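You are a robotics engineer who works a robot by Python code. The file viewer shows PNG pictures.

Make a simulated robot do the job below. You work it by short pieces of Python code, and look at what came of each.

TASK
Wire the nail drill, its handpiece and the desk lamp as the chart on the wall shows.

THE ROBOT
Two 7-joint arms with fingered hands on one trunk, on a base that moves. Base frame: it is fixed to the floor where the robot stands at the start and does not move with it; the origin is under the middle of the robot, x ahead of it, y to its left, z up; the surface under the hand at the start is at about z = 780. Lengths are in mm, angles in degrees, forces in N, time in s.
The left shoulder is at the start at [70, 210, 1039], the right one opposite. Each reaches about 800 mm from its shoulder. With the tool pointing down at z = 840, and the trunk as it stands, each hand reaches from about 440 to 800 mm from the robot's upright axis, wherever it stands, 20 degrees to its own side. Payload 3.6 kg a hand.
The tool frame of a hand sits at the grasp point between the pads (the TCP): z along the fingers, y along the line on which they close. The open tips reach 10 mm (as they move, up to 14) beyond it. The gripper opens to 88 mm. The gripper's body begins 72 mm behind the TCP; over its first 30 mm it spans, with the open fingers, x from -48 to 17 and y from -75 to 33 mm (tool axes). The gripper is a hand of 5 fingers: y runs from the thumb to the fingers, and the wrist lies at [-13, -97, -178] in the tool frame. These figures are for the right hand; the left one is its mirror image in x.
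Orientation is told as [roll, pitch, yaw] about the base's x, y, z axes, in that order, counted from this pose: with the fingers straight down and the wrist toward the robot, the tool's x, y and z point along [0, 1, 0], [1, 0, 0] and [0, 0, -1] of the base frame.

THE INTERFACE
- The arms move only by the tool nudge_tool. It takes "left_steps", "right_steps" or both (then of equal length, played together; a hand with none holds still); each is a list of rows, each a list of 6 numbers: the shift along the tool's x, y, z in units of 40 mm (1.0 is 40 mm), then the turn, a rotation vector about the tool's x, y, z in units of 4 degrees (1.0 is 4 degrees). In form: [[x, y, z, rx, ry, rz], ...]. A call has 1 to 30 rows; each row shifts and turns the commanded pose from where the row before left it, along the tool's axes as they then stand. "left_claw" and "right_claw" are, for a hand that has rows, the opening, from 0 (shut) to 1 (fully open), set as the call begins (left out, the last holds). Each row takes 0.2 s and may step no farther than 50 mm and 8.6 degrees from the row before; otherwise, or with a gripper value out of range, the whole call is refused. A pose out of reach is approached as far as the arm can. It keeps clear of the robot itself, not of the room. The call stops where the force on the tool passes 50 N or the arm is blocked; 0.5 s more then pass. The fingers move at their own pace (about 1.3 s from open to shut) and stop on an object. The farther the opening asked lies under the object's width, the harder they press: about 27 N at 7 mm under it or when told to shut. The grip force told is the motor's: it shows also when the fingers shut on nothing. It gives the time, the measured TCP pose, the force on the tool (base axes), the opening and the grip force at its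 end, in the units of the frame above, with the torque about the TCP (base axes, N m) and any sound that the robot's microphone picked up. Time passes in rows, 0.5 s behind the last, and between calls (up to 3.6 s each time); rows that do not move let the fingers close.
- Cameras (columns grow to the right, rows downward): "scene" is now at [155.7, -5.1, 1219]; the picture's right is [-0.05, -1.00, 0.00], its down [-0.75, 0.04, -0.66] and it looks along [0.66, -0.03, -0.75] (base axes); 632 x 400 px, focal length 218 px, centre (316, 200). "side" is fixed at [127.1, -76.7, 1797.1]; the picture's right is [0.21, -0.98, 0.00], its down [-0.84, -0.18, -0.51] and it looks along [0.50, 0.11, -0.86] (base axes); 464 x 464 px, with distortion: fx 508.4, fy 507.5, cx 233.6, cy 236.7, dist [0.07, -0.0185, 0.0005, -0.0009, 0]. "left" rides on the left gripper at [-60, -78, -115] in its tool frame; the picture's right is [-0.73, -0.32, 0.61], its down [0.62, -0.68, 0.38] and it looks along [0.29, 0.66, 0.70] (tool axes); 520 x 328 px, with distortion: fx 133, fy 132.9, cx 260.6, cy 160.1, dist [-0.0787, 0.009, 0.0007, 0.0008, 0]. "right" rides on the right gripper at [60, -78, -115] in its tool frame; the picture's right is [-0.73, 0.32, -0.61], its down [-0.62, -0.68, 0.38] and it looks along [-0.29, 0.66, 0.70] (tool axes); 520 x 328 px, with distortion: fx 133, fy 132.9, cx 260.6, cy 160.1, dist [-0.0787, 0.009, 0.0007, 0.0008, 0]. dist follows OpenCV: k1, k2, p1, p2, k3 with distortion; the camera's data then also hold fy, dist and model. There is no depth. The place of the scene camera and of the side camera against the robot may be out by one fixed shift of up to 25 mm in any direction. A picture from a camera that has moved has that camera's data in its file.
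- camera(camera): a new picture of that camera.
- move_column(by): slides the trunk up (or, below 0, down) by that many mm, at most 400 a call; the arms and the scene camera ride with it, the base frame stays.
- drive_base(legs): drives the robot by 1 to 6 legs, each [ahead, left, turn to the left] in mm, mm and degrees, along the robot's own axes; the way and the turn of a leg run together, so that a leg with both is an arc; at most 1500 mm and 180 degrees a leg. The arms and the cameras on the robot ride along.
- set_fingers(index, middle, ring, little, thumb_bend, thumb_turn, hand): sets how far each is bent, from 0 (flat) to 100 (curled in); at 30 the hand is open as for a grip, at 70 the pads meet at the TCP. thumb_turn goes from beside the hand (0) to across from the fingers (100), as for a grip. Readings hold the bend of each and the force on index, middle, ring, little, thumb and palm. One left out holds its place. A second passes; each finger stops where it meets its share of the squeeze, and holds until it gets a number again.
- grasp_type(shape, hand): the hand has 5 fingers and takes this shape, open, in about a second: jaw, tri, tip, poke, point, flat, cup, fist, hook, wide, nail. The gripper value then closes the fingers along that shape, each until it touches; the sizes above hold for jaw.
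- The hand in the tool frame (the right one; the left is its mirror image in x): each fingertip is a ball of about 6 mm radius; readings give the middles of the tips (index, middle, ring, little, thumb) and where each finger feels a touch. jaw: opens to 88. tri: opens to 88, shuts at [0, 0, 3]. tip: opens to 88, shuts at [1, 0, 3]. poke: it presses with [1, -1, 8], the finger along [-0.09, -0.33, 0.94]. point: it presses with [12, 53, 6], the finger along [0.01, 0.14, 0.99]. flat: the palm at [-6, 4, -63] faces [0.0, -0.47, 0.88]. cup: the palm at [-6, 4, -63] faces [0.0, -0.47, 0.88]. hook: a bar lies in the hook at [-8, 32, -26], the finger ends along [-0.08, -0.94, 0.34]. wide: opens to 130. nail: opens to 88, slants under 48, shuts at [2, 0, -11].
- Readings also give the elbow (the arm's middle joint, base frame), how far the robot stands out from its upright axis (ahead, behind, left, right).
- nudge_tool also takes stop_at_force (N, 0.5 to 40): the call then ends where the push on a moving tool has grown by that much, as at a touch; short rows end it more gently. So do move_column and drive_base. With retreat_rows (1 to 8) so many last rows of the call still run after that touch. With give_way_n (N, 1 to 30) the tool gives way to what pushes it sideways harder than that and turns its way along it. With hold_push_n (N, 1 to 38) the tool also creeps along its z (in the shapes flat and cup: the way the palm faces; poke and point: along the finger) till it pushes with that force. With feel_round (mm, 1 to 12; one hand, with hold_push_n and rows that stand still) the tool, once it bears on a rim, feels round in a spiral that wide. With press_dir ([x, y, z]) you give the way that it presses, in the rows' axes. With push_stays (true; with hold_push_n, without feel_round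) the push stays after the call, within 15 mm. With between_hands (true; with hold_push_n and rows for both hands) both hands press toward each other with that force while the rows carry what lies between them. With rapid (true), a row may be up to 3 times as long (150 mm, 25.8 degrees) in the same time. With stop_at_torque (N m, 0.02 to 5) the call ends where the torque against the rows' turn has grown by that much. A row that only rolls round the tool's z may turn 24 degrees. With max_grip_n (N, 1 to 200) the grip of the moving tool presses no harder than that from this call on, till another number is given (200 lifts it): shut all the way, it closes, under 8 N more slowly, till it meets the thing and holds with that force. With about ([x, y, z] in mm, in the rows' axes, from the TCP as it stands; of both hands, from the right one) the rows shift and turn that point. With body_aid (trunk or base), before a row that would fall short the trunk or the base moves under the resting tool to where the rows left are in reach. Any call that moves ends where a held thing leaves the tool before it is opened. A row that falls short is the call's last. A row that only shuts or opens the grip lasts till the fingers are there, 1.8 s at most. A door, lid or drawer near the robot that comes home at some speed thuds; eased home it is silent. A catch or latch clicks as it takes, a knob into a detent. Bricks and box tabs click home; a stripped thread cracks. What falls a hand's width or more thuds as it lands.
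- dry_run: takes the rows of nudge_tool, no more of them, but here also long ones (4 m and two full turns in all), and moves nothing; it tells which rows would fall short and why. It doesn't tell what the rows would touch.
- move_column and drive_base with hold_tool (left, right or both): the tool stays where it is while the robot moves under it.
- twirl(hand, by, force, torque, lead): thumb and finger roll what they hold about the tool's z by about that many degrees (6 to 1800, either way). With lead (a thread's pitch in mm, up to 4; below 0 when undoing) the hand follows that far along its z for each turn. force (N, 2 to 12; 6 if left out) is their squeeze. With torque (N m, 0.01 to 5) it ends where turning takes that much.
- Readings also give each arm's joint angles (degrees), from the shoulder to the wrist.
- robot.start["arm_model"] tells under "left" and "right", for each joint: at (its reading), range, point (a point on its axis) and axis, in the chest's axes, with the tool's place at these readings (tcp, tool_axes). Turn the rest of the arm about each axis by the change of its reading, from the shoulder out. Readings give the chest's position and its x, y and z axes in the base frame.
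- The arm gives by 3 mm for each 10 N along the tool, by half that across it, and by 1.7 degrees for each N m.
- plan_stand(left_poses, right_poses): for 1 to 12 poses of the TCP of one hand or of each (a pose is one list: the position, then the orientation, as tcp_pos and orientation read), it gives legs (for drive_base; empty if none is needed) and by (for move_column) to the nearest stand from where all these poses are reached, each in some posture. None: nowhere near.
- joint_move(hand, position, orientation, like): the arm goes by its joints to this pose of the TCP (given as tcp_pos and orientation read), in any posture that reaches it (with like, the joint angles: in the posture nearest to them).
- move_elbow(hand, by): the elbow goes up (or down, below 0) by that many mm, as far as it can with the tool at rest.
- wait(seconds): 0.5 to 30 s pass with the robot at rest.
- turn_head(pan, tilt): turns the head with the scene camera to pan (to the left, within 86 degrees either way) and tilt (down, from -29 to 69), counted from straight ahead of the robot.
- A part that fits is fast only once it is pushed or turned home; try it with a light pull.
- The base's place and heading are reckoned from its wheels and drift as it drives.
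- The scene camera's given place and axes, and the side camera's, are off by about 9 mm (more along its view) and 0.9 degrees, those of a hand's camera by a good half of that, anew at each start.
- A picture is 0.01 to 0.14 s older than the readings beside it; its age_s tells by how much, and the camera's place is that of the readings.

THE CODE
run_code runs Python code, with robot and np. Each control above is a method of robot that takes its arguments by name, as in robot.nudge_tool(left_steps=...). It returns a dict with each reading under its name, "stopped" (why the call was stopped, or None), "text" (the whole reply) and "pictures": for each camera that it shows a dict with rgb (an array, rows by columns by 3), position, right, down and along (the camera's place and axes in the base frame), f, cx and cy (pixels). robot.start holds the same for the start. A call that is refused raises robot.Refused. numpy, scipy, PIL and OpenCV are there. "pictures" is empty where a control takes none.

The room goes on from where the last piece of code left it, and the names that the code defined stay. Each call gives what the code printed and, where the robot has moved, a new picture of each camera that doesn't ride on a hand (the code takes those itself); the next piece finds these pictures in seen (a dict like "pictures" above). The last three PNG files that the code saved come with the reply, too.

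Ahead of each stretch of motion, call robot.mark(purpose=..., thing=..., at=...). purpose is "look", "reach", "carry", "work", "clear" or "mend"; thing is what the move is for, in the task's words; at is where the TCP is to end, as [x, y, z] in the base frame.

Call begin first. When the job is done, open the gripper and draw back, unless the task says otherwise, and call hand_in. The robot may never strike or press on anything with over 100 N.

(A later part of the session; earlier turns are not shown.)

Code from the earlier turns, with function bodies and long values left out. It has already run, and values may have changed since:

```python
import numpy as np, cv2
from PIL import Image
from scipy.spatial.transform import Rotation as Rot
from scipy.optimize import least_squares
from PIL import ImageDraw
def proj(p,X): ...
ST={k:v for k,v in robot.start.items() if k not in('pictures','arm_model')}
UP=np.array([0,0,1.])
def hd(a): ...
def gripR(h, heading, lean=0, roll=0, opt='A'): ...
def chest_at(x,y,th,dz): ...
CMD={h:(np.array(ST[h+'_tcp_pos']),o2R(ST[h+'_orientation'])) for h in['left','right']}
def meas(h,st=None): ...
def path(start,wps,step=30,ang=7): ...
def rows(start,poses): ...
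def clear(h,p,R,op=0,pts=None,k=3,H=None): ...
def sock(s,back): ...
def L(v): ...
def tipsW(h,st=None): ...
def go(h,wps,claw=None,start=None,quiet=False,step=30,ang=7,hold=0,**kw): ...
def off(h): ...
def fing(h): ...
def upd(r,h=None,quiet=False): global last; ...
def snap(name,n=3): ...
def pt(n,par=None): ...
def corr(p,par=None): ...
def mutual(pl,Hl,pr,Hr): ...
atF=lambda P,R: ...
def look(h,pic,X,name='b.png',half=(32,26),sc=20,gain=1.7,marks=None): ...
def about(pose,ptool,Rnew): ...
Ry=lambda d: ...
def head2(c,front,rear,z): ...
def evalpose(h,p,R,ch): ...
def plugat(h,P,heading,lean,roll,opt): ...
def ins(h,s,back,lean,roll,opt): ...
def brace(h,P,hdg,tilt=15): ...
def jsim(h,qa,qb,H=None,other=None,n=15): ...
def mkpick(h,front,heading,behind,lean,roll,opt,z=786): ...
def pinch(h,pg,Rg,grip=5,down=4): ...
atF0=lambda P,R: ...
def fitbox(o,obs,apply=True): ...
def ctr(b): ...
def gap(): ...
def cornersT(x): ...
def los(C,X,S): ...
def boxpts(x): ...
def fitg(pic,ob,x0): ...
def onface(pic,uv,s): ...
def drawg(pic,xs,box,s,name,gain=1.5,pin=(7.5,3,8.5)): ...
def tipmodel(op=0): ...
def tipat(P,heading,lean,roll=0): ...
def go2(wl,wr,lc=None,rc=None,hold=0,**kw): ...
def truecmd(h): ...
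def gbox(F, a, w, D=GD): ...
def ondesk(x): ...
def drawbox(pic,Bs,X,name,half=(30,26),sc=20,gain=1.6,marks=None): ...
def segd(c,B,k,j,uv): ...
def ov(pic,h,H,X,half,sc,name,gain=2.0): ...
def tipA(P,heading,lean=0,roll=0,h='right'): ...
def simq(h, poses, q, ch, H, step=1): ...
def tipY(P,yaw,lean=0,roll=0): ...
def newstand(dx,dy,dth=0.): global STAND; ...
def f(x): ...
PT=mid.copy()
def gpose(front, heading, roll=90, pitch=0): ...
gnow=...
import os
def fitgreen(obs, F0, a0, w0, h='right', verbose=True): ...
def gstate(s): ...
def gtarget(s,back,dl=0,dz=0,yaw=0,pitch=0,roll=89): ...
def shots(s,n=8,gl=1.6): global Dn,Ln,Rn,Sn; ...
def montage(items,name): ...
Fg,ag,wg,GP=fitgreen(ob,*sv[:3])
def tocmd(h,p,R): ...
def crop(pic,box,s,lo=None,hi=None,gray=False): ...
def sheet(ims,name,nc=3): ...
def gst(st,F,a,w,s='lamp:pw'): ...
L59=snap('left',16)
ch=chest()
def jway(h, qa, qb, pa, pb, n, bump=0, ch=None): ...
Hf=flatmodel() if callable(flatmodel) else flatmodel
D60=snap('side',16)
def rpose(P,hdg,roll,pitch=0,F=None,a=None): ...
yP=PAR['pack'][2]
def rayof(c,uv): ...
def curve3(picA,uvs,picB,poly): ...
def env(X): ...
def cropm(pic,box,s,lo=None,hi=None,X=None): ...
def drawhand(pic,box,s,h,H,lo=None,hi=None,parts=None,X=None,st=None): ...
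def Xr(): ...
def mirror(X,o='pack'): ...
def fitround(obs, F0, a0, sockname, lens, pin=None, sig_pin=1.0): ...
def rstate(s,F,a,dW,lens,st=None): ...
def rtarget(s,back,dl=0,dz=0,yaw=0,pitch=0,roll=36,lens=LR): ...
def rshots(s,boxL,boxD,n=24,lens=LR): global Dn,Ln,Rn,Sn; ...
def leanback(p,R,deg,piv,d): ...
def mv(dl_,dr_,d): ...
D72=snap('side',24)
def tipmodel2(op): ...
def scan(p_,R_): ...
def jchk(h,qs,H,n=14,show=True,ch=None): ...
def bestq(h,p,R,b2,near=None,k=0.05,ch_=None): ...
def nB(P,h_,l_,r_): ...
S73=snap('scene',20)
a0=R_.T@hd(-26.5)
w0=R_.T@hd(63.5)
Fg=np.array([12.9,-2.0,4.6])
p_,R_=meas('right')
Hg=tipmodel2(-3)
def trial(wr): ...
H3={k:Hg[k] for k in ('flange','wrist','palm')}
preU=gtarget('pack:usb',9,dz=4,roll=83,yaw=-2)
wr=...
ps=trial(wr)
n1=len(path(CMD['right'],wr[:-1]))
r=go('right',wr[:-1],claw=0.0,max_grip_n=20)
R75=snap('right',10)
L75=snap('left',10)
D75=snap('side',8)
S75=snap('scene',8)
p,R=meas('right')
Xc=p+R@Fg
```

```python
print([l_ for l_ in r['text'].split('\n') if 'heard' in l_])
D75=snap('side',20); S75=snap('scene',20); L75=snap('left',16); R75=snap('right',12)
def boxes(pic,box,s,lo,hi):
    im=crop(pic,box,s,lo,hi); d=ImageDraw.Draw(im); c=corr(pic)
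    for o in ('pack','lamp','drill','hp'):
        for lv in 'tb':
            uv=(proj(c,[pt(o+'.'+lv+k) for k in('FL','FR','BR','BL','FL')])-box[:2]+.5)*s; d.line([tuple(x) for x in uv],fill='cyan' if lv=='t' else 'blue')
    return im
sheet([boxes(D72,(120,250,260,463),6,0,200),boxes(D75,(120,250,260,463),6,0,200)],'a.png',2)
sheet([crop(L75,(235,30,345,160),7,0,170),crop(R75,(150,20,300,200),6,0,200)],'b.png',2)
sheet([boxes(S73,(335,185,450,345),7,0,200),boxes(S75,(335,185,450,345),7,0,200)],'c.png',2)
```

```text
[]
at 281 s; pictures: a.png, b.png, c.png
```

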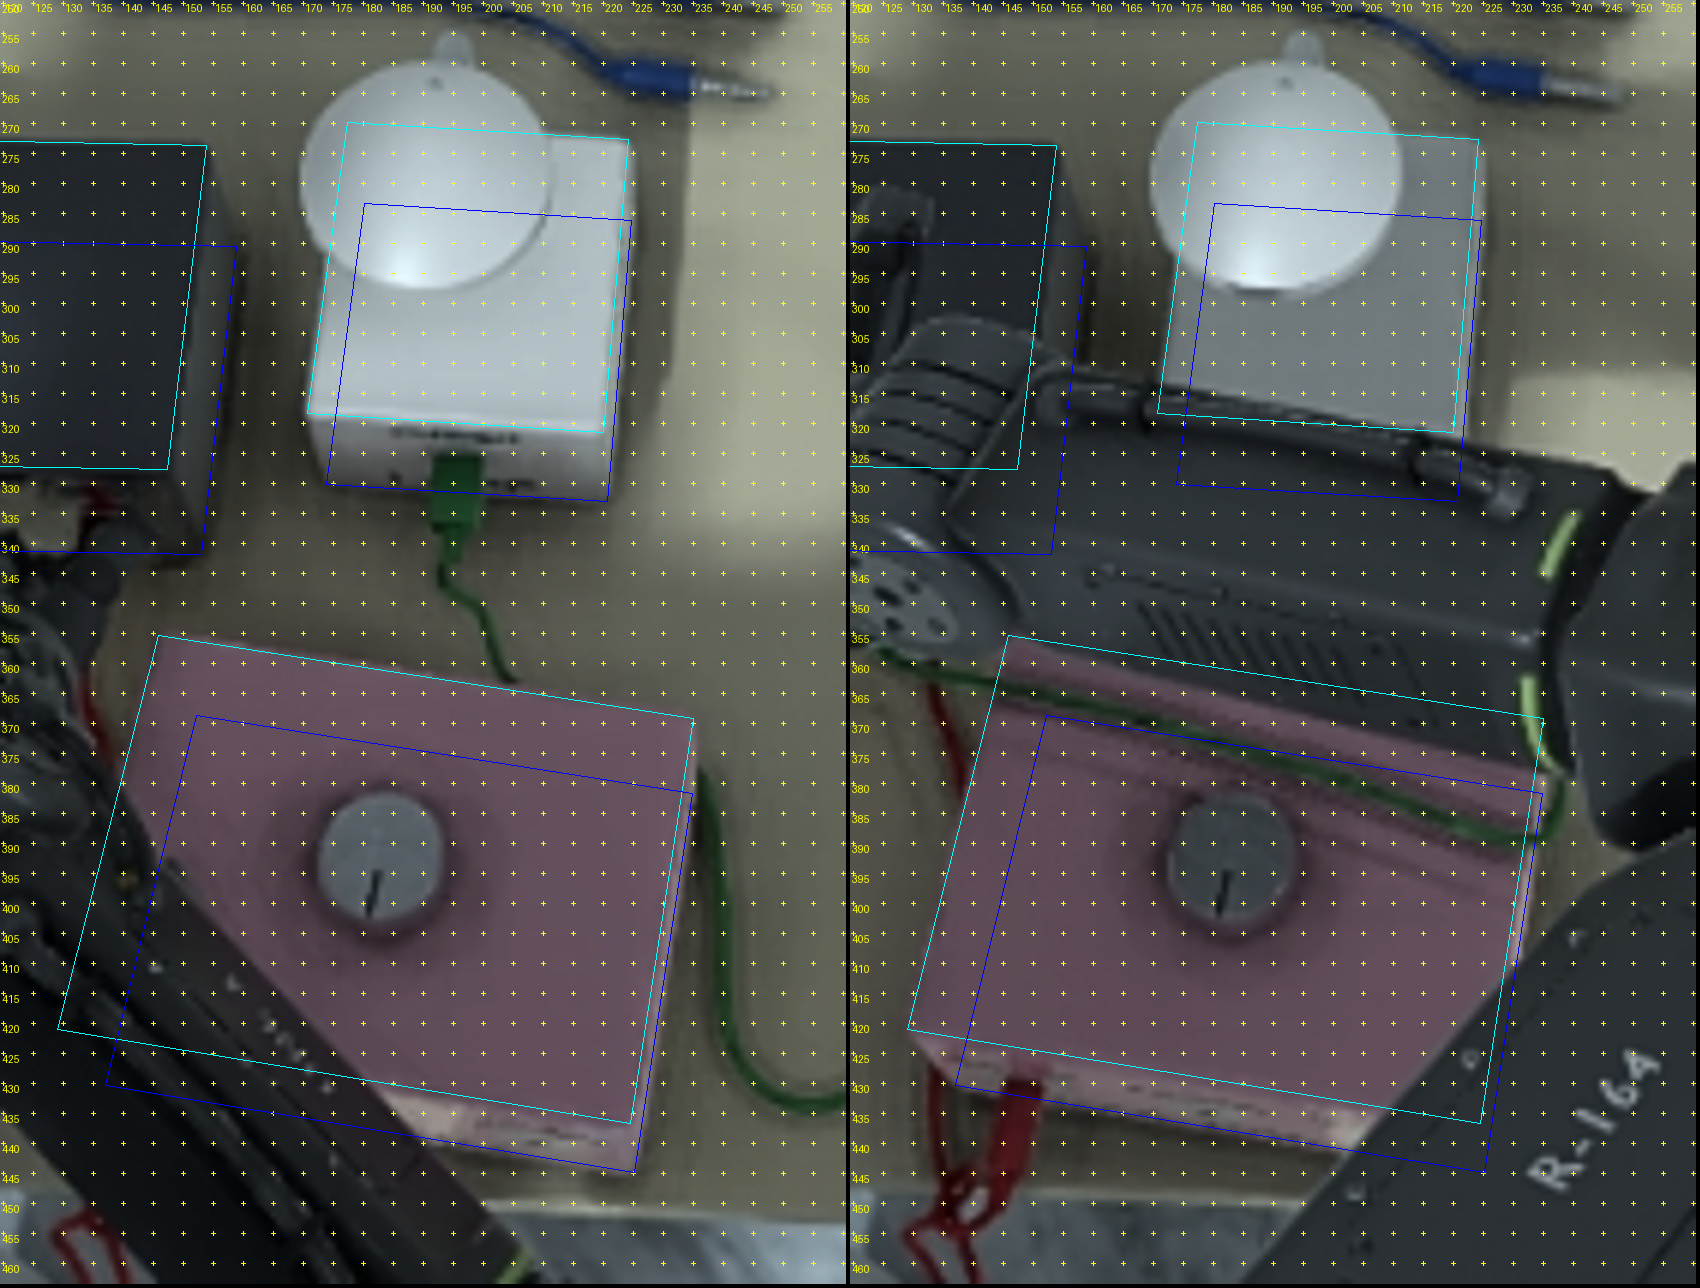

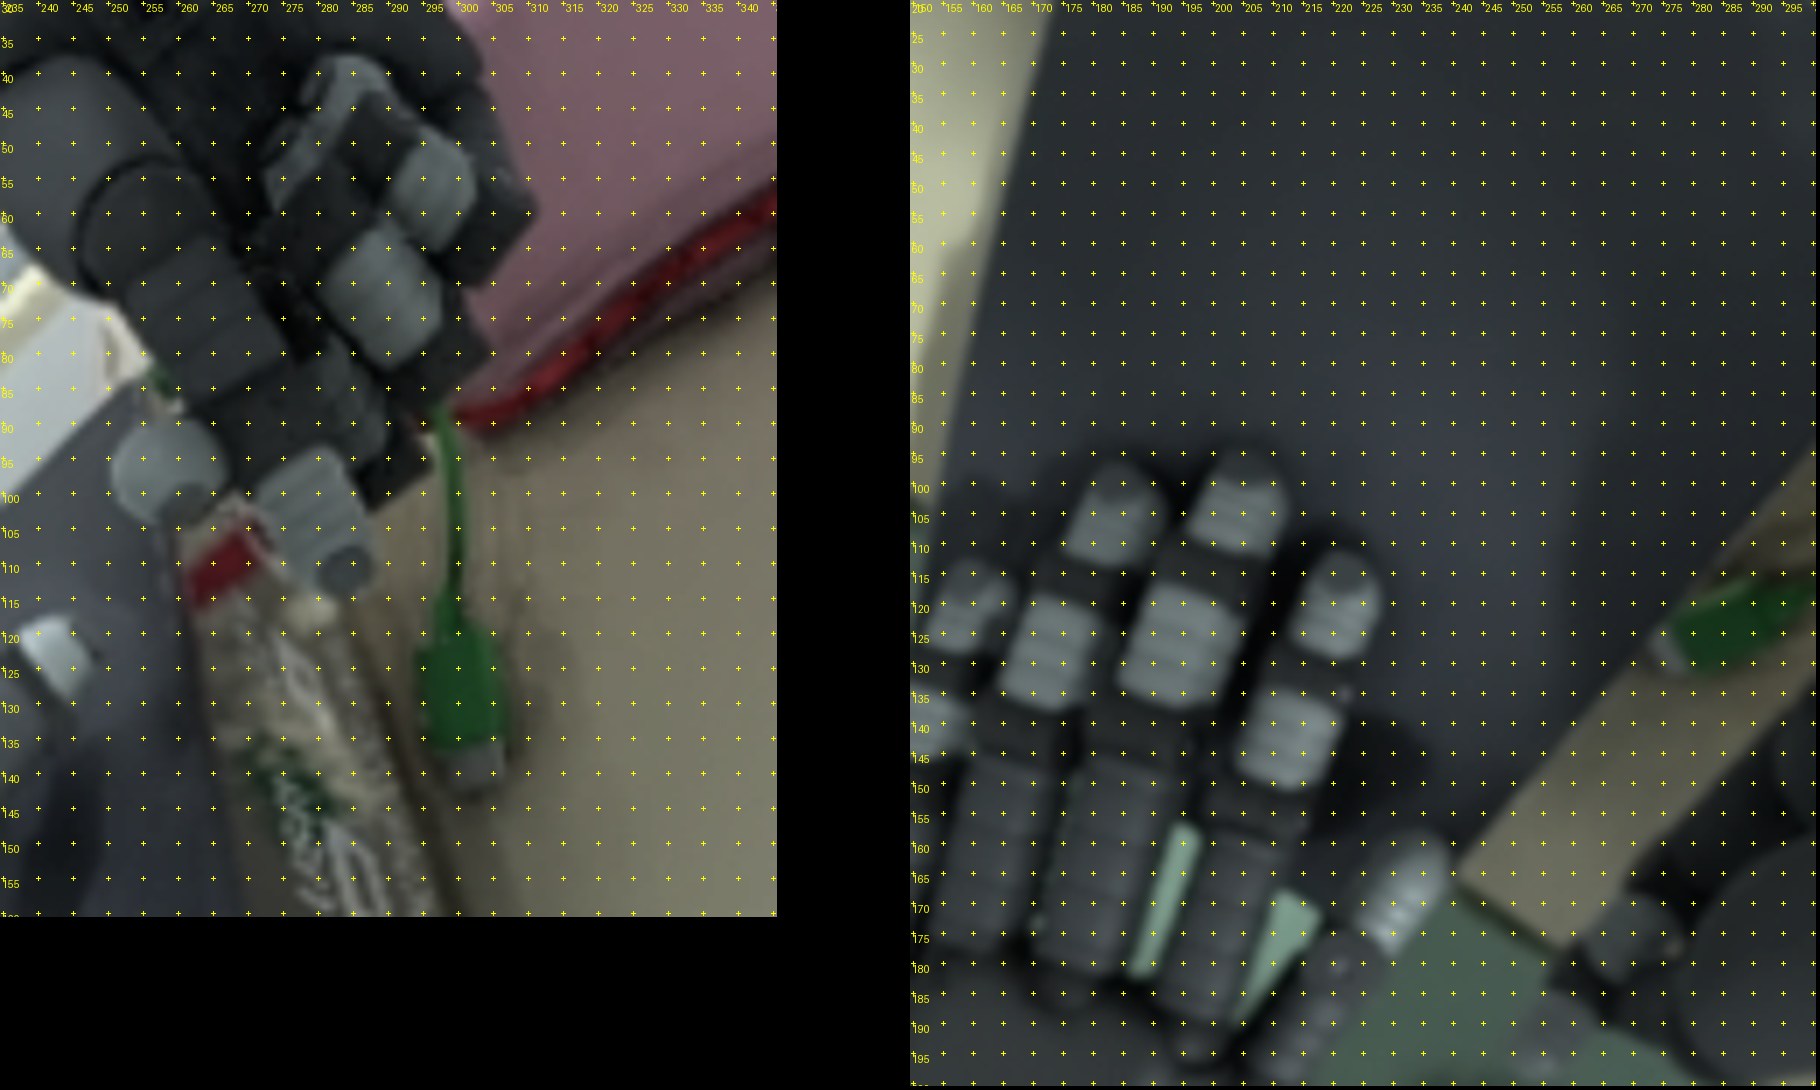

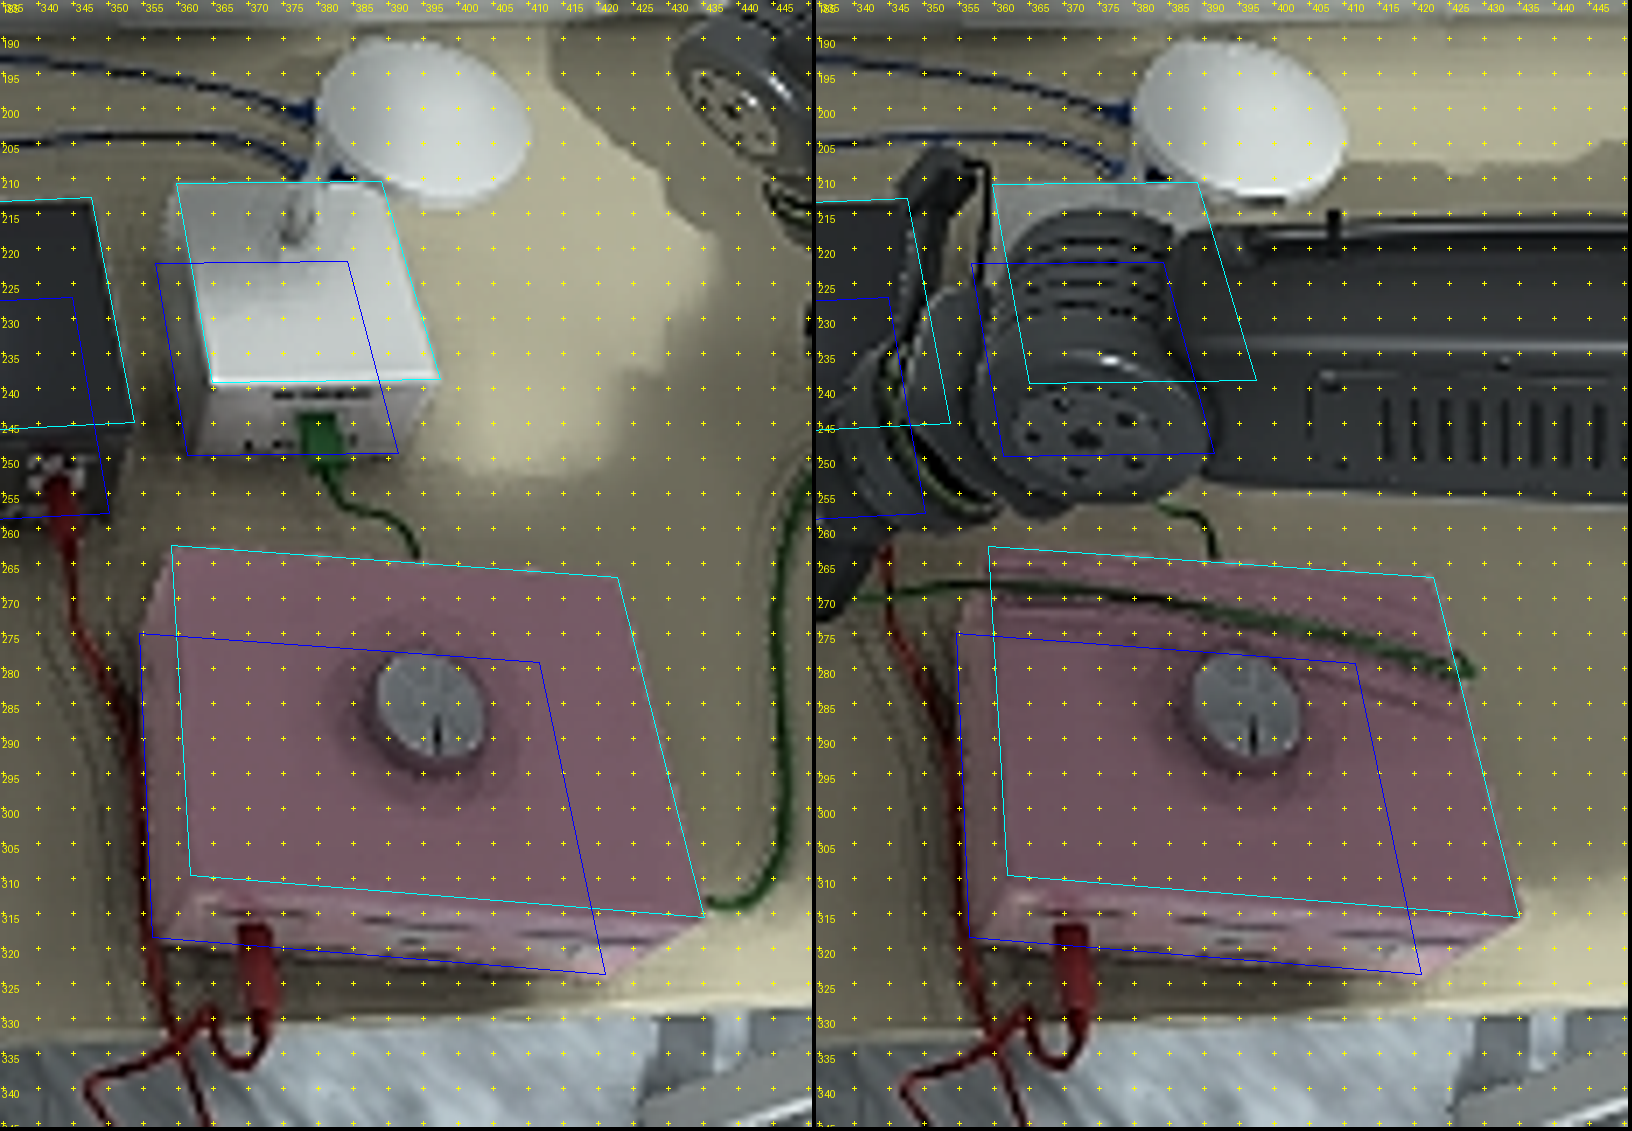

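```python
def tri(obs):
    A=np.zeros((3,3)); b=np.zeros(3)
    for pic,uv in obs:
        o,d=rayof(corr(pic),uv); M=np.eye(3)-np.outer(d,d); A+=M; b+=M@o
    X=np.linalg.solve(A,b); return X,[np.round(proj(corr(pic),[X])[0]-uv,1).tolist() for pic,uv in obs]
sheet([crop(L75,(284,105,318,150),22,5,130),crop(R75,(266,108,306,140),22,5,130)],'a.png',2)
for n,ob in (('tip',[(L75,(301.8,141)),(R75,(274,128.3))]),('front',[(L75,(300.8,135.3)),(R75,(277.5,126.5))]),('rear',[(L75,(299.3,120.5)),(R75,(291,120.5))])): 
    X,e=tri(ob); print(n,X.round(1),e)
print(curve3(D75,[(128,361),(145,365),(170,371),(190,377),(215,385.5),(232,389.5)],S75,[(336,270),(358,268),(380,269.5),(400,273.5),(415,277.5),(428,281)]))
print([pt('pack.bFL').round(),pt('pack.bFR').round()])
```

```text
tip [407.5 242.2 781.6] [[-0.1, 0.2], [0.2, 0.1]]
front [406.6 234.5 785.9] [[-0.5, 0.5], [0.6, 0.2]]
rear [402.5 211.5 793.8] [[-0.7, 0.9], [1.1, 0.5]]
[[387. 177. 816.   0.]
 [370. 128. 880.   0.]
 [365.  78. 894.   0.]
 [362.  41. 895.   0.]
 [359.  -5. 887.   0.]
 [362. -35. 871.   0.]]
[array([414., 312., 780.]), array([444., 149., 780.])]
at 281 s; pictures: a.png
```

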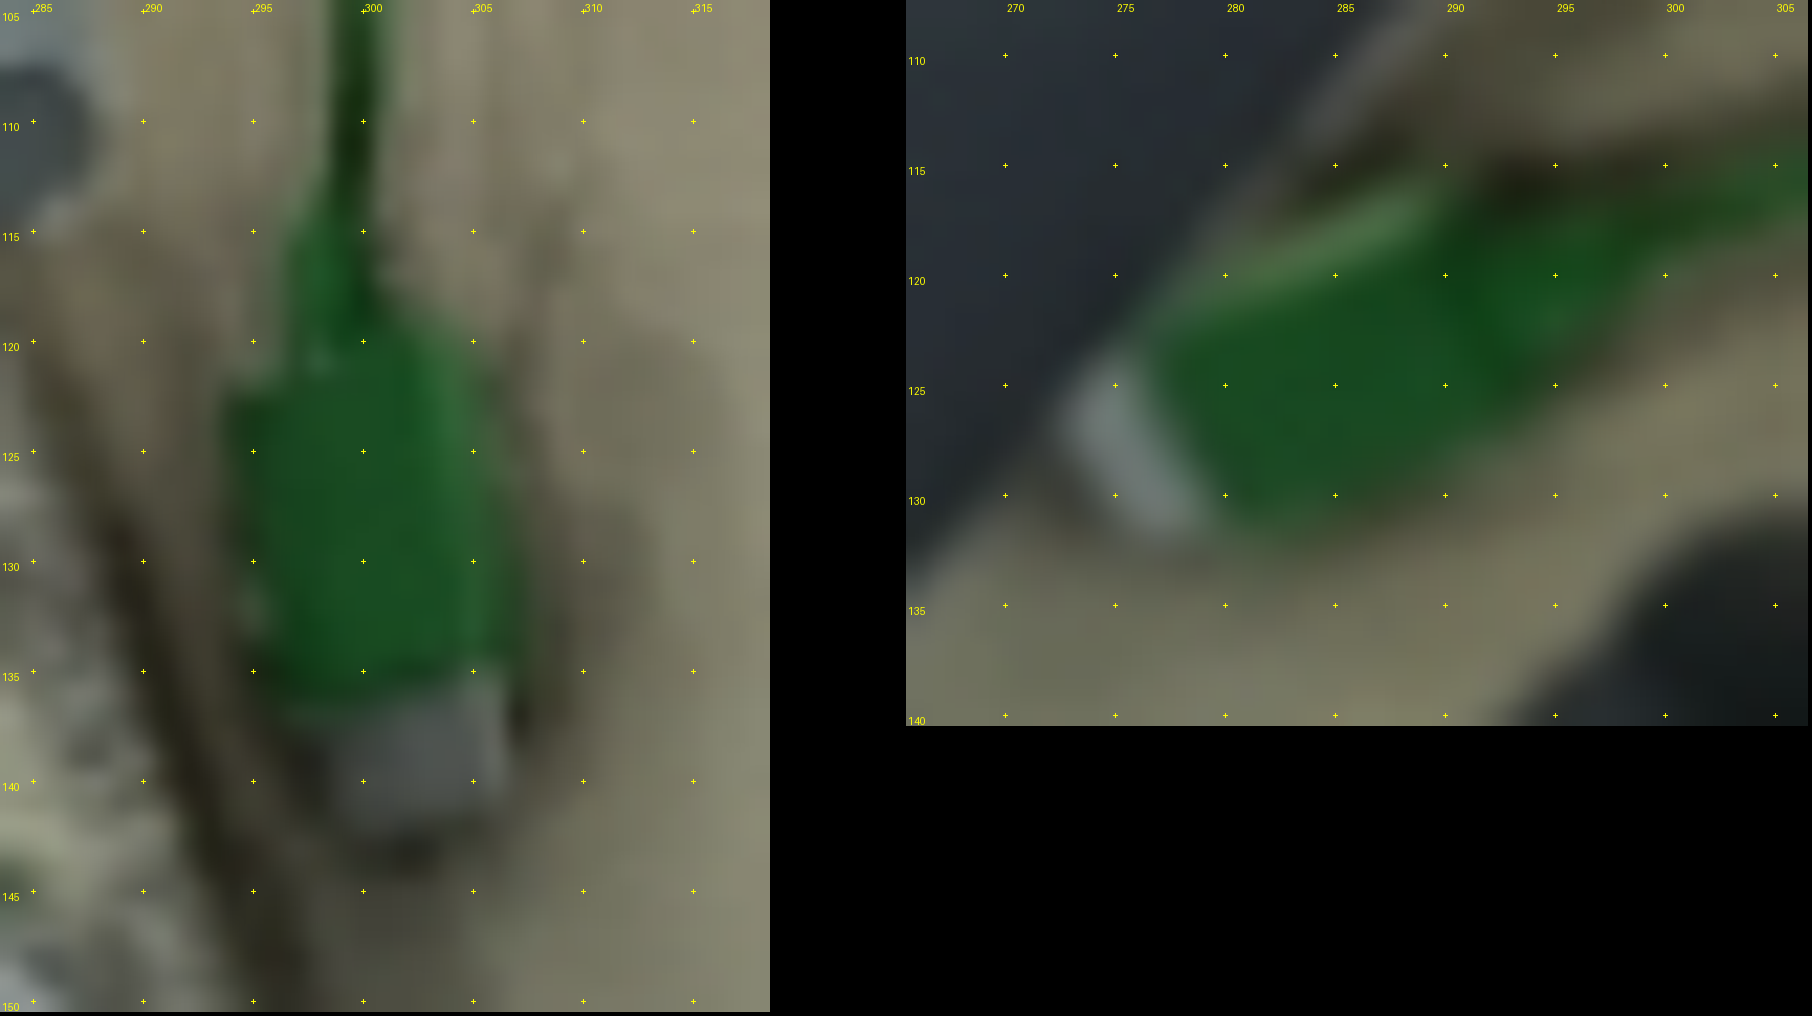

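```python
Pq=np.array([403.6,218,791.5])
def tp(h,P,hdg,lean,roll,opt): R=gripR(h,hdg,lean,roll,opt); return (np.array(P,float)-R@(PT*[1 if h=='right' else -1,1,1]),R)
print('right A pick')
for lean in (-5,5,15):
    for roll in (0,-12):
        x=tp('right',Pq+[-7,1,0],80,lean,roll,'A'); print(lean,roll,evalpose('right',*x,ch)[0][1].round(),clear('right',*x,H=tipmodel2(10),k=2),mutual(meas('left'),Hf,x,tipmodel2(10)))
print('right A insert')
for lean in (10,25,40,55,70):
    x=tp('right',sock('pack:usb',18),yP,lean,3,'A')
    print(lean,[evalpose('right',*x,chest_at(-34-dy*0.18,195.4+dy*0.98,10.5+th,200))[0][1].round().tolist() for dy,th in((0,0),(100,0),(0,15),(200,0))],clear('right',*x,H=tipmodel2(-1),k=2),mutual(meas('left'),Hf,x,tipmodel2(-1)))
print('left B pick')
for lean in (5,12,18):
    for roll in (0,-10):
        x=tp('left',Pq+[-7,1,0],80,lean,roll,'B'); print(lean,roll,evalpose('left',*x,ch)[0].round().tolist(),clear('left',*x,H=tipmodel2(10),k=2))
print('left B insert')
for lean in (24,31,37):
    x=tp('left',sock('pack:usb',16),yP,lean,0,'B'); print(lean,evalpose('left',*x,ch)[0].round().tolist(),clear('left',*x,H=tipmodel2(-1),k=2))
print(ST['left_joint angles'])
```

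```text
right A pick
-5 0 [8. 8.] [(-8, 'pack', 'index'), (6, 'r2', 'little')] (29, 'thumb', 'palm')
-5 -12 [0. 0.] [(-2, 'pack', 'index'), (10, 'r2', 'little')] (33, 'thumb', 'palm')
5 0 [9. 9.] [(-6, 'pack', 'index'), (-2, 'r2', 'little')] (40, 'thumb', 'palm')
5 -12 [8. 8.] [(0, 'pack', 'index'), (2, 'r2', 'little')] (43, 'thumb', 'palm')
15 0 [ 3. 11.] [(-9, 'r2', 'little'), (-5, 'pack', 'index')] (50, 'index', 'index')
15 -12 [16. 17.] [(-4, 'r2', 'little'), (2, 'pack', 'index')] (53, 'thumb', 'index')
right A insert
10 [[5.0, -2.0], [6.0, 3.0], [6.0, 6.0], [5.0, 1.0]] [(13, 'pack', 'index'), (70, 'r2', 'index')] (-28, 'flange', 'cam')
25 [[3.0, 3.0], [3.0, 3.0], [2.0, 2.0], [1.0, 1.0]] [(13, 'pack', 'index'), (69, 'r2', 'middle')] (-14, 'cam', 'wrist')
40 [[-1.0, -1.0], [-2.0, -2.0], [-2.0, -2.0], [-1.0, -1.0]] [(13, 'pack', 'index'), (68, 'r2', 'middle')] (-8, 'cam', 'cam')
55 [[-8.0, -8.0], [-3.0, -3.0], [-8.0, -8.0], [6.0, 6.0]] [(13, 'pack', 'index'), (68, 'r2', 'index')] (2, 'cam', 'cam')
70 [[-12.0, -12.0], [-2.0, -2.0], [-12.0, -12.0], [12.0, 3.0]] [(13, 'pack', 'index'), (67, 'r2', 'index')] (33, 'cam', 'cam')
left B pick
5 0 [[-35.0, -35.0], [13.0, 19.0]] [(-2, 'pack', 'index'), (15, 'r2', 'index')]
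5 -10 [[-38.0, -38.0], [6.0, 17.0]] [(3, 'pack', 'index'), (18, 'r2', 'index')]
12 0 [[-40.0, -40.0], [14.0, 14.0]] [(-1, 'pack', 'index'), (11, 'r2', 'index')]
12 -10 [[-42.0, -42.0], [11.0, 13.0]] [(4, 'pack', 'index'), (10, 'drill', 'cam')]
18 0 [[-45.0, -45.0], [11.0, 11.0]] [(0, 'pack', 'index'), (7, 'r2', 'index')]
18 -10 [[-47.0, -47.0], [9.0, 9.0]] [(-5, 'drill', 'cam'), (4, 'pack', 'index')]
left B insert
24 [[-20.0, -20.0], [26.0, 40.0]] [(0, 'pack', 'little'), (70, 'r2', 'index')]
31 [[-22.0, -22.0], [17.0, 38.0]] [(5, 'pack', 'little'), (70, 'r2', 'index')]
37 [[-23.0, -23.0], [11.0, 36.0]] [(10, 'pack', 'little'), (69, 'r2', 'index')]
[77.2, 33.2, -113.7, 92.2, 85.5, -20.4, -17.8]
at 281 s; pictures: none, as the robot has not moved
```

```python
Hc=tipmodel2(-4)
def rA(P,h_,l_,r_): return tp('right',P,h_,l_,r_,'A')
def lB(P,h_,l_,r_): return tp('left',P,h_,l_,r_,'B')
wr1=[rA((378,200,912),9,3,66),rA((362,80,925),9,0,48)]
wr2=[rA((336,-10,905),9,0,37),rA((334,-10,880),9,0,35)]
sw=[rA((395,-14,880),9,0,35),rA((436,-20,878),9,0,35)]
ps=path(CMD['right'],wr1+wr2+sw); print(len(path(CMD['right'],wr1)),len(ps)); simq('right',ps,np.array(ST['right_joint angles']),ch,Hc,4)
print(sorted(clear('right',*x,H=Hc,k=1)[0]+(k,) for k,x in enumerate(ps))[:3],clear('right',*ps[-1],H=Hc))
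print(robot.dry_run(right_steps=rows(CMD['right'],ps))['text'][:200])
CMD['left']=(truecmd('left'),CMD['left'][1]); pl0,Rl0=meas('left')
hovL=lB(Pq+hd(170)*12.5+[0,0,26],80,11,-4); midL=lB((362,300,905),55,8,0)
wl1=[(pl0+[0,0,22],Rl0,12,5),midL]; wl2=[lB(Pq+hd(170)*22+[0,12,60],76,10,-2),hovL]
p1=path(CMD['left'],wl1); p2=path(p1[-1],wl2); print(len(p1),len(p2))
print(sorted(clear('left',*x,H=Hf,k=1)[0]+(k,) for k,x in enumerate(p1))[2:5],clear('left',*midL,H=tipmodel2(38),k=1),sorted(clear('left',*x,H=tipmodel2(15),k=1)[0]+(k,) for k,x in enumerate(p2))[:2])
r1_=path(CMD['right'],wr1); print([mutual(p1[min(k,len(p1)-1)],Hf,r1_[min(k,len(r1_)-1)],Hc)[0] for k in range(max(len(p1),len(r1_)))])
print(mutual(hovL,tipmodel2(15),wr2[-1],Hc),mutual(lB(Pq+hd(170)*12.5,80,11,-4),tipmodel2(15),sw[0],Hc))
simq('left',p1[2:]+p2+[lB(Pq+hd(170)*12.5,80,11,-4)],np.array(ST['left_joint angles']),ch,tipmodel2(15),4)
print(robot.dry_run(left_steps=rows(CMD['left'],p1+p2+[lB(Pq+hd(170)*12.5,80,11,-4)]))['text'][:200])
```

```text
8 18
margin 11 hand clearance (1, 'drill', 'index', 12)
[[  38   44  -65  112   68  -58  150]
 [  59   61  -84  123   75  -61  153]
 [  92   71 -119  130   77  -62  151]
 [  90   77 -126  131   64  -66  151]
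 [  89   70 -119  114   75  -64  140]]
[(1, 'drill', 'index', 12), (1, 'drill', 'index', 13), (1, 'drill', 'index', 14)] [(27, 'head', 'cam'), (32, 'drill', 'index'), (66, 'stem', 'cam')]
every row is in reach
right fingertips at the last pose, as now bent (base frame): [[439.0, -12.0, 896.0], [433.0, -50.0, 919.0], [420.0, -54.0, 926.0], [410.0, -57.0, 931.0], [436.0, -34.0, 879.0]]
8 6
[(21, 'pack', 'middle', 2), (28, 'pack', 'middle', 3), (35, 'pack', 'middle', 4)] [(39, 'pack', 'index')] [(3, 'pack', 'index', 5), (7, 'pack', 'index', 4)]
[35, 53, 75, 86, 99, 112, 126, 142]
(131, 'cam', 'thumb') (161, 'cam', 'thumb')
margin 12 hand clearance (-3, 'pack', 'index', 0)
[[  69   37  -98   95   80  -32  -20]
 [  89   33 -122  120   29  -45   65]
 [  90    9 -130  114   27  -65  102]
 [  80   -4 -135   96   26  -68  112]]
every row is in reach
left fingertips at the last pose, as now bent (base frame): [[468.0, 192.0, 818.0], [479.0, 209.0, 819.0], [475.0, 228.0, 824.0], [458.0, 248.0, 836.0], [430.0, 171.0, 829.0]]
at 281 s; pictures: scene, side
```

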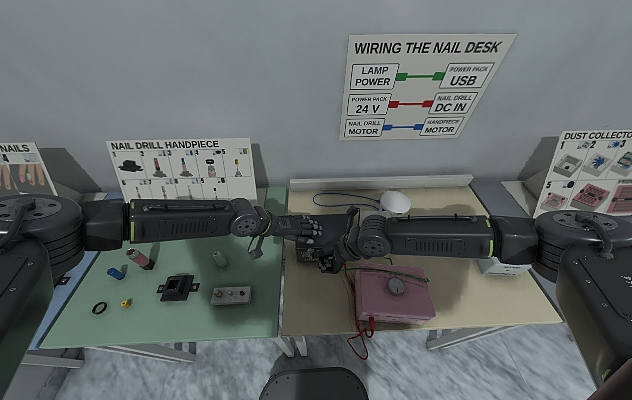

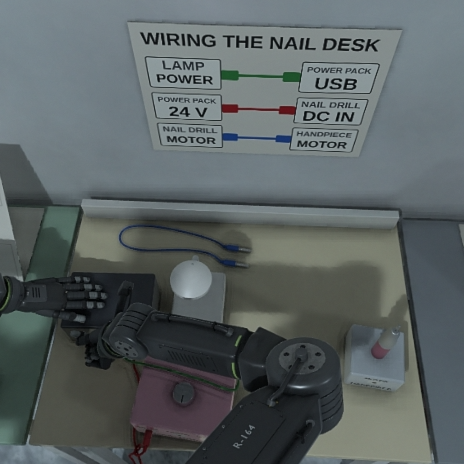

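```python
wr1=[rA((378,200,918),9,3,66),rA((360,80,930),9,0,48),rA((336,-8,912),9,0,37),rA((334,-10,892),9,0,35)]
hovL=lB(Pq+hd(170)*16+[0,0,26],80,11,-4); wl2=[lB(Pq+hd(170)*26+[0,12,62],76,10,-2),hovL]
robot.mark(purpose='mend',thing='green plug that slipped, and its cable hooked on the drill',at=hovL[0].round(1).tolist())
r=go2(wl1,wr1,rc=0.07)
if r and not r['stopped']:
    upd(robot.grasp_type(shape='tip',hand='left'),'left',True)
    r=go('left',wl2,claw=0.53,step=16,ang=5,hold=1); print(off('left').round(1),tipsW('left')[[0,4]].round(1),tipsW('right')[[0,4]].round(1))
L76=snap('left',12); R76=snap('right',8); D76=snap('side',10); S76=snap('scene',10)
Xq=[np.array(x) for x in([407.5,242.2,781.6],[406.6,234.5,785.9],[402.5,211.5,793.8])]
u=proj(corr(L76),[Pq])[0].astype(int); cropm(L76,(u[0]-40,u[1]-34,u[0]+40,u[1]+34),14,5,150,Xq+list(tipsW('left')[[0,4]])).save('a.png')
sheet([crop(D76,(60,290,300,463),4,0,180),crop(S76,(290,215,470,345),5,0,180)],'c.png',2)
```

```text
t 284.6 stopped: None
  left [362.8, 297.7, 908.2] [7.6, 0.3, -35.4] F [0.6, -0.1, 0.4] T [0.0, 0.01, -0.01] open 0.0 grip 0.1 q [70.0, 38.0, -101.0, 125.0, 29.0, -62.0, 54.0]
  right [334.8, -12.3, 893.1] [-0.3, 34.9, -81.2] F [-0.6, 0.1, 0.2] T [0.01, 0.01, 0.01] open 8.1 grip 0.0 q [81.0, 80.0, -113.0, 132.0, 64.0, -70.0, 150.0]
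  > left joints allow a turn about the tool's z of: [210.0, -20.0]
  > right joints allow a turn about the tool's z of: [70.0, -100.0]
t 287.9 stopped: None
  left [388.3, 221.8, 820.5] [10.5, -3.6, -10.0] F [-0.3, 0.1, -0.2] T [-0.03, 0.01, -0.04] open 46.8 grip 0.0 q [58.0, 12.0, -106.0, 101.0, 12.0, -81.0, 83.0]
  > left joints allow a turn about the tool's z of: [70.0, 0.0]
[ 0.2 -1.8 -0.5] [[417.4 217.4 819.4]
 [359.4 227.3 815.8]] [[336.5 -17.5 885.4]
 [333.5  -3.3 897.1]]
at 288 s; pictures: scene, side, a.png, c.png
```

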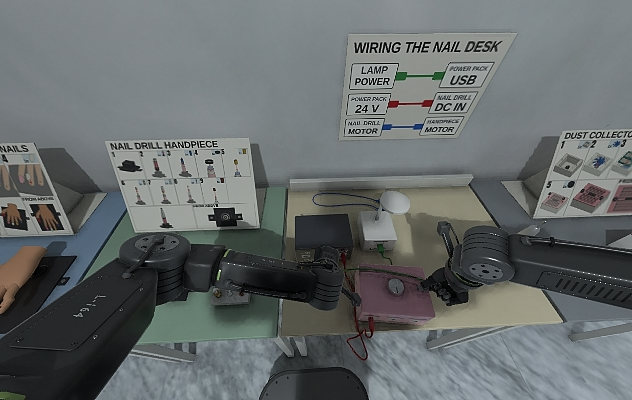

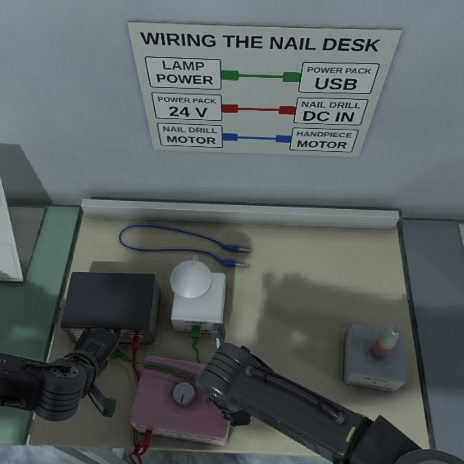

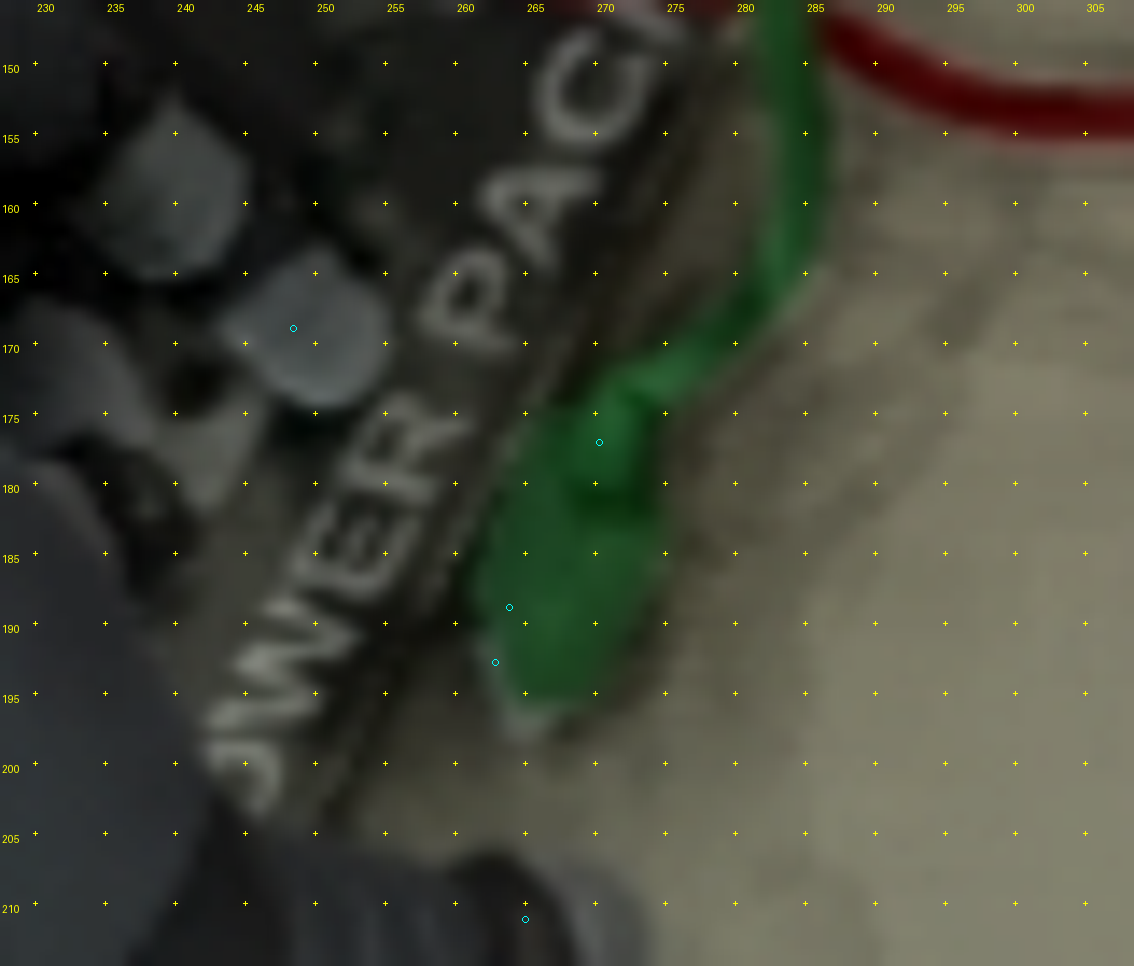

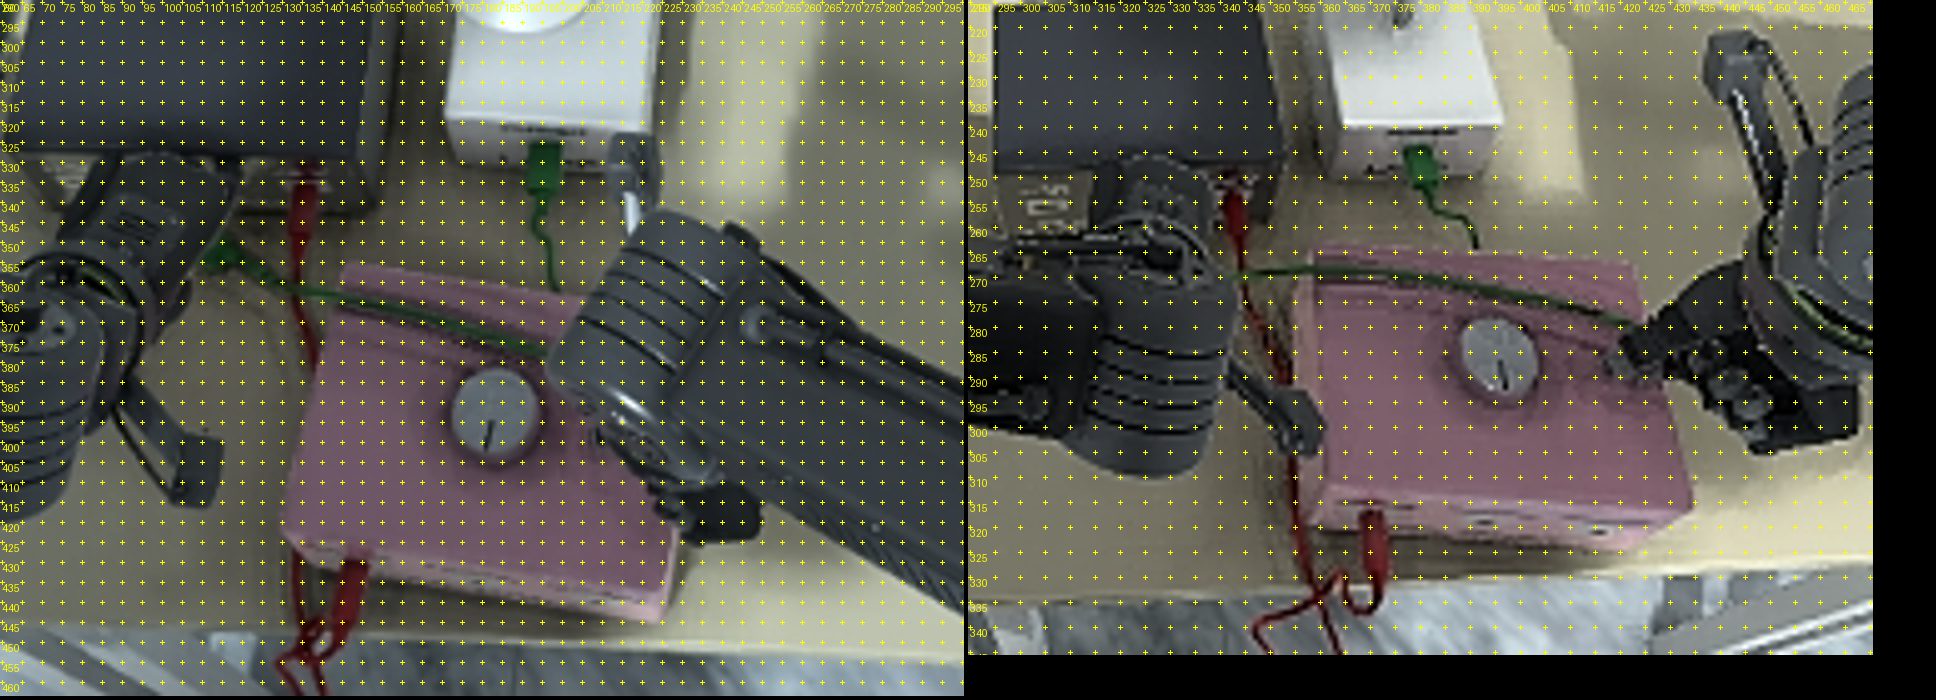

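```python
from scipy.spatial import ConvexHull
def hulld(P,uv):
    h=ConvexHull(P); return (h.equations[:,:2]@np.array(uv,float)+h.equations[:,2]).max()
def fitworld(obs,F0,a0,w0):
    # obs: (pic, outline points of the body, {'tip'/'rel':uv}, shift0, shift sigma)
    def mk(x): Rr=Rot.from_rotvec(np.radians(x[3:6])).as_matrix(); return F0+x[:3],Rr@a0,Rr@w0
    def f(x):
        F,a,w=mk(x); B=np.array(list(gbox(F,a,w).values())); r=[x[:3]/5,x[3:6]/25]
        for k,(pic,ol,pp_,s0,sg) in enumerate(obs):
            c=corr(pic); sh=x[6+2*k:8+2*k]; r.append(sh/sg); sh=sh+s0; P=proj(c,B)+sh; r.append([(hulld(P,uv)+0.25)/0.35 for uv in ol])
            for n,uv in pp_.items(): r.append((proj(c,[F+a*{'tip':GP,'rel':-34.5}[n]])[0]+sh-uv)/0.6)
        return np.concatenate(r)
    s=least_squares(f,np.zeros(6+2*len(obs))); F,a,w=mk(s.x); sd=np.sqrt(np.diag(np.linalg.pinv(s.jac.T@s.jac)))
    lft=np.cross(UP,a); lft/=np.linalg.norm(lft)
    print('F',F.round(1),'head,pitch',np.degrees([np.arctan2(a[1],a[0]),np.arcsin(a[2])]).round(1),'roll',np.degrees(np.arctan2(w@np.cross(a,lft),w@lft)).round(1),'sd',sd[:6].round(1),'shifts',s.x[6:].round(1),'res',np.abs(s.fun).max().round(1)); return F,a,w
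a_=np.array([406.6-402.5,234.5-211.5,785.9-793.8]); a_/=np.linalg.norm(a_); w_=UP-a_*a_[2]; w_/=np.linalg.norm(w_)
obs=[(L75,[(293.7,124),(294.3,130),(295.6,136),(295.5,121.7),(303,119.2),(305.7,122),(306.8,128),(307.3,133)],{'tip':(302,141),'rel':(299,113)},np.zeros(2),0.8),
     (R75,[(280,120),(284,118),(288,116.2),(281,132.3),(285,131),(290,128.3),(292.5,126)],{'tip':(274.5,128.5),'rel':(299,119.3)},np.zeros(2),1.5),
     (L76,[(264.3,177.5),(262.7,181.5),(261.3,186),(275.2,183),(274,187.5),(271.5,192.5),(267,195.8)],{'rel':(272.5,173)},np.array([1.5,0.2]),0.4)]
Fq,aq,wq=fitworld(obs,np.array([406.6,234.5,785.9]),a_,w_); B=gbox(Fq,aq,wq); print(min(v[2] for v in B.values()).round(1),(Fq+aq*GP).round(1))
ims=[]
for pic in (L75,R75,L76):
    drawbox(pic,[B],Fq-aq*12,'t.png',half=(17,20),sc=19,gain=2.2,marks=[Fq+aq*GP,Fq-aq*34.5]); ims.append(Image.open('t.png').copy())
os.remove('t.png'); sheet(ims,'a.png',3)
```

```text
F [401.3 235.6 790.2] head,pitch [ 82.6 -20.4] roll 88.2 sd [0.8 0.7 0.9 1.3 2.9 1.2] shifts [-0.5  1.3 -0.9 -3.8  0.4  0.2] res 4.4
785.6 [402.3 244.  787. ]
at 288 s; pictures: a.png
```

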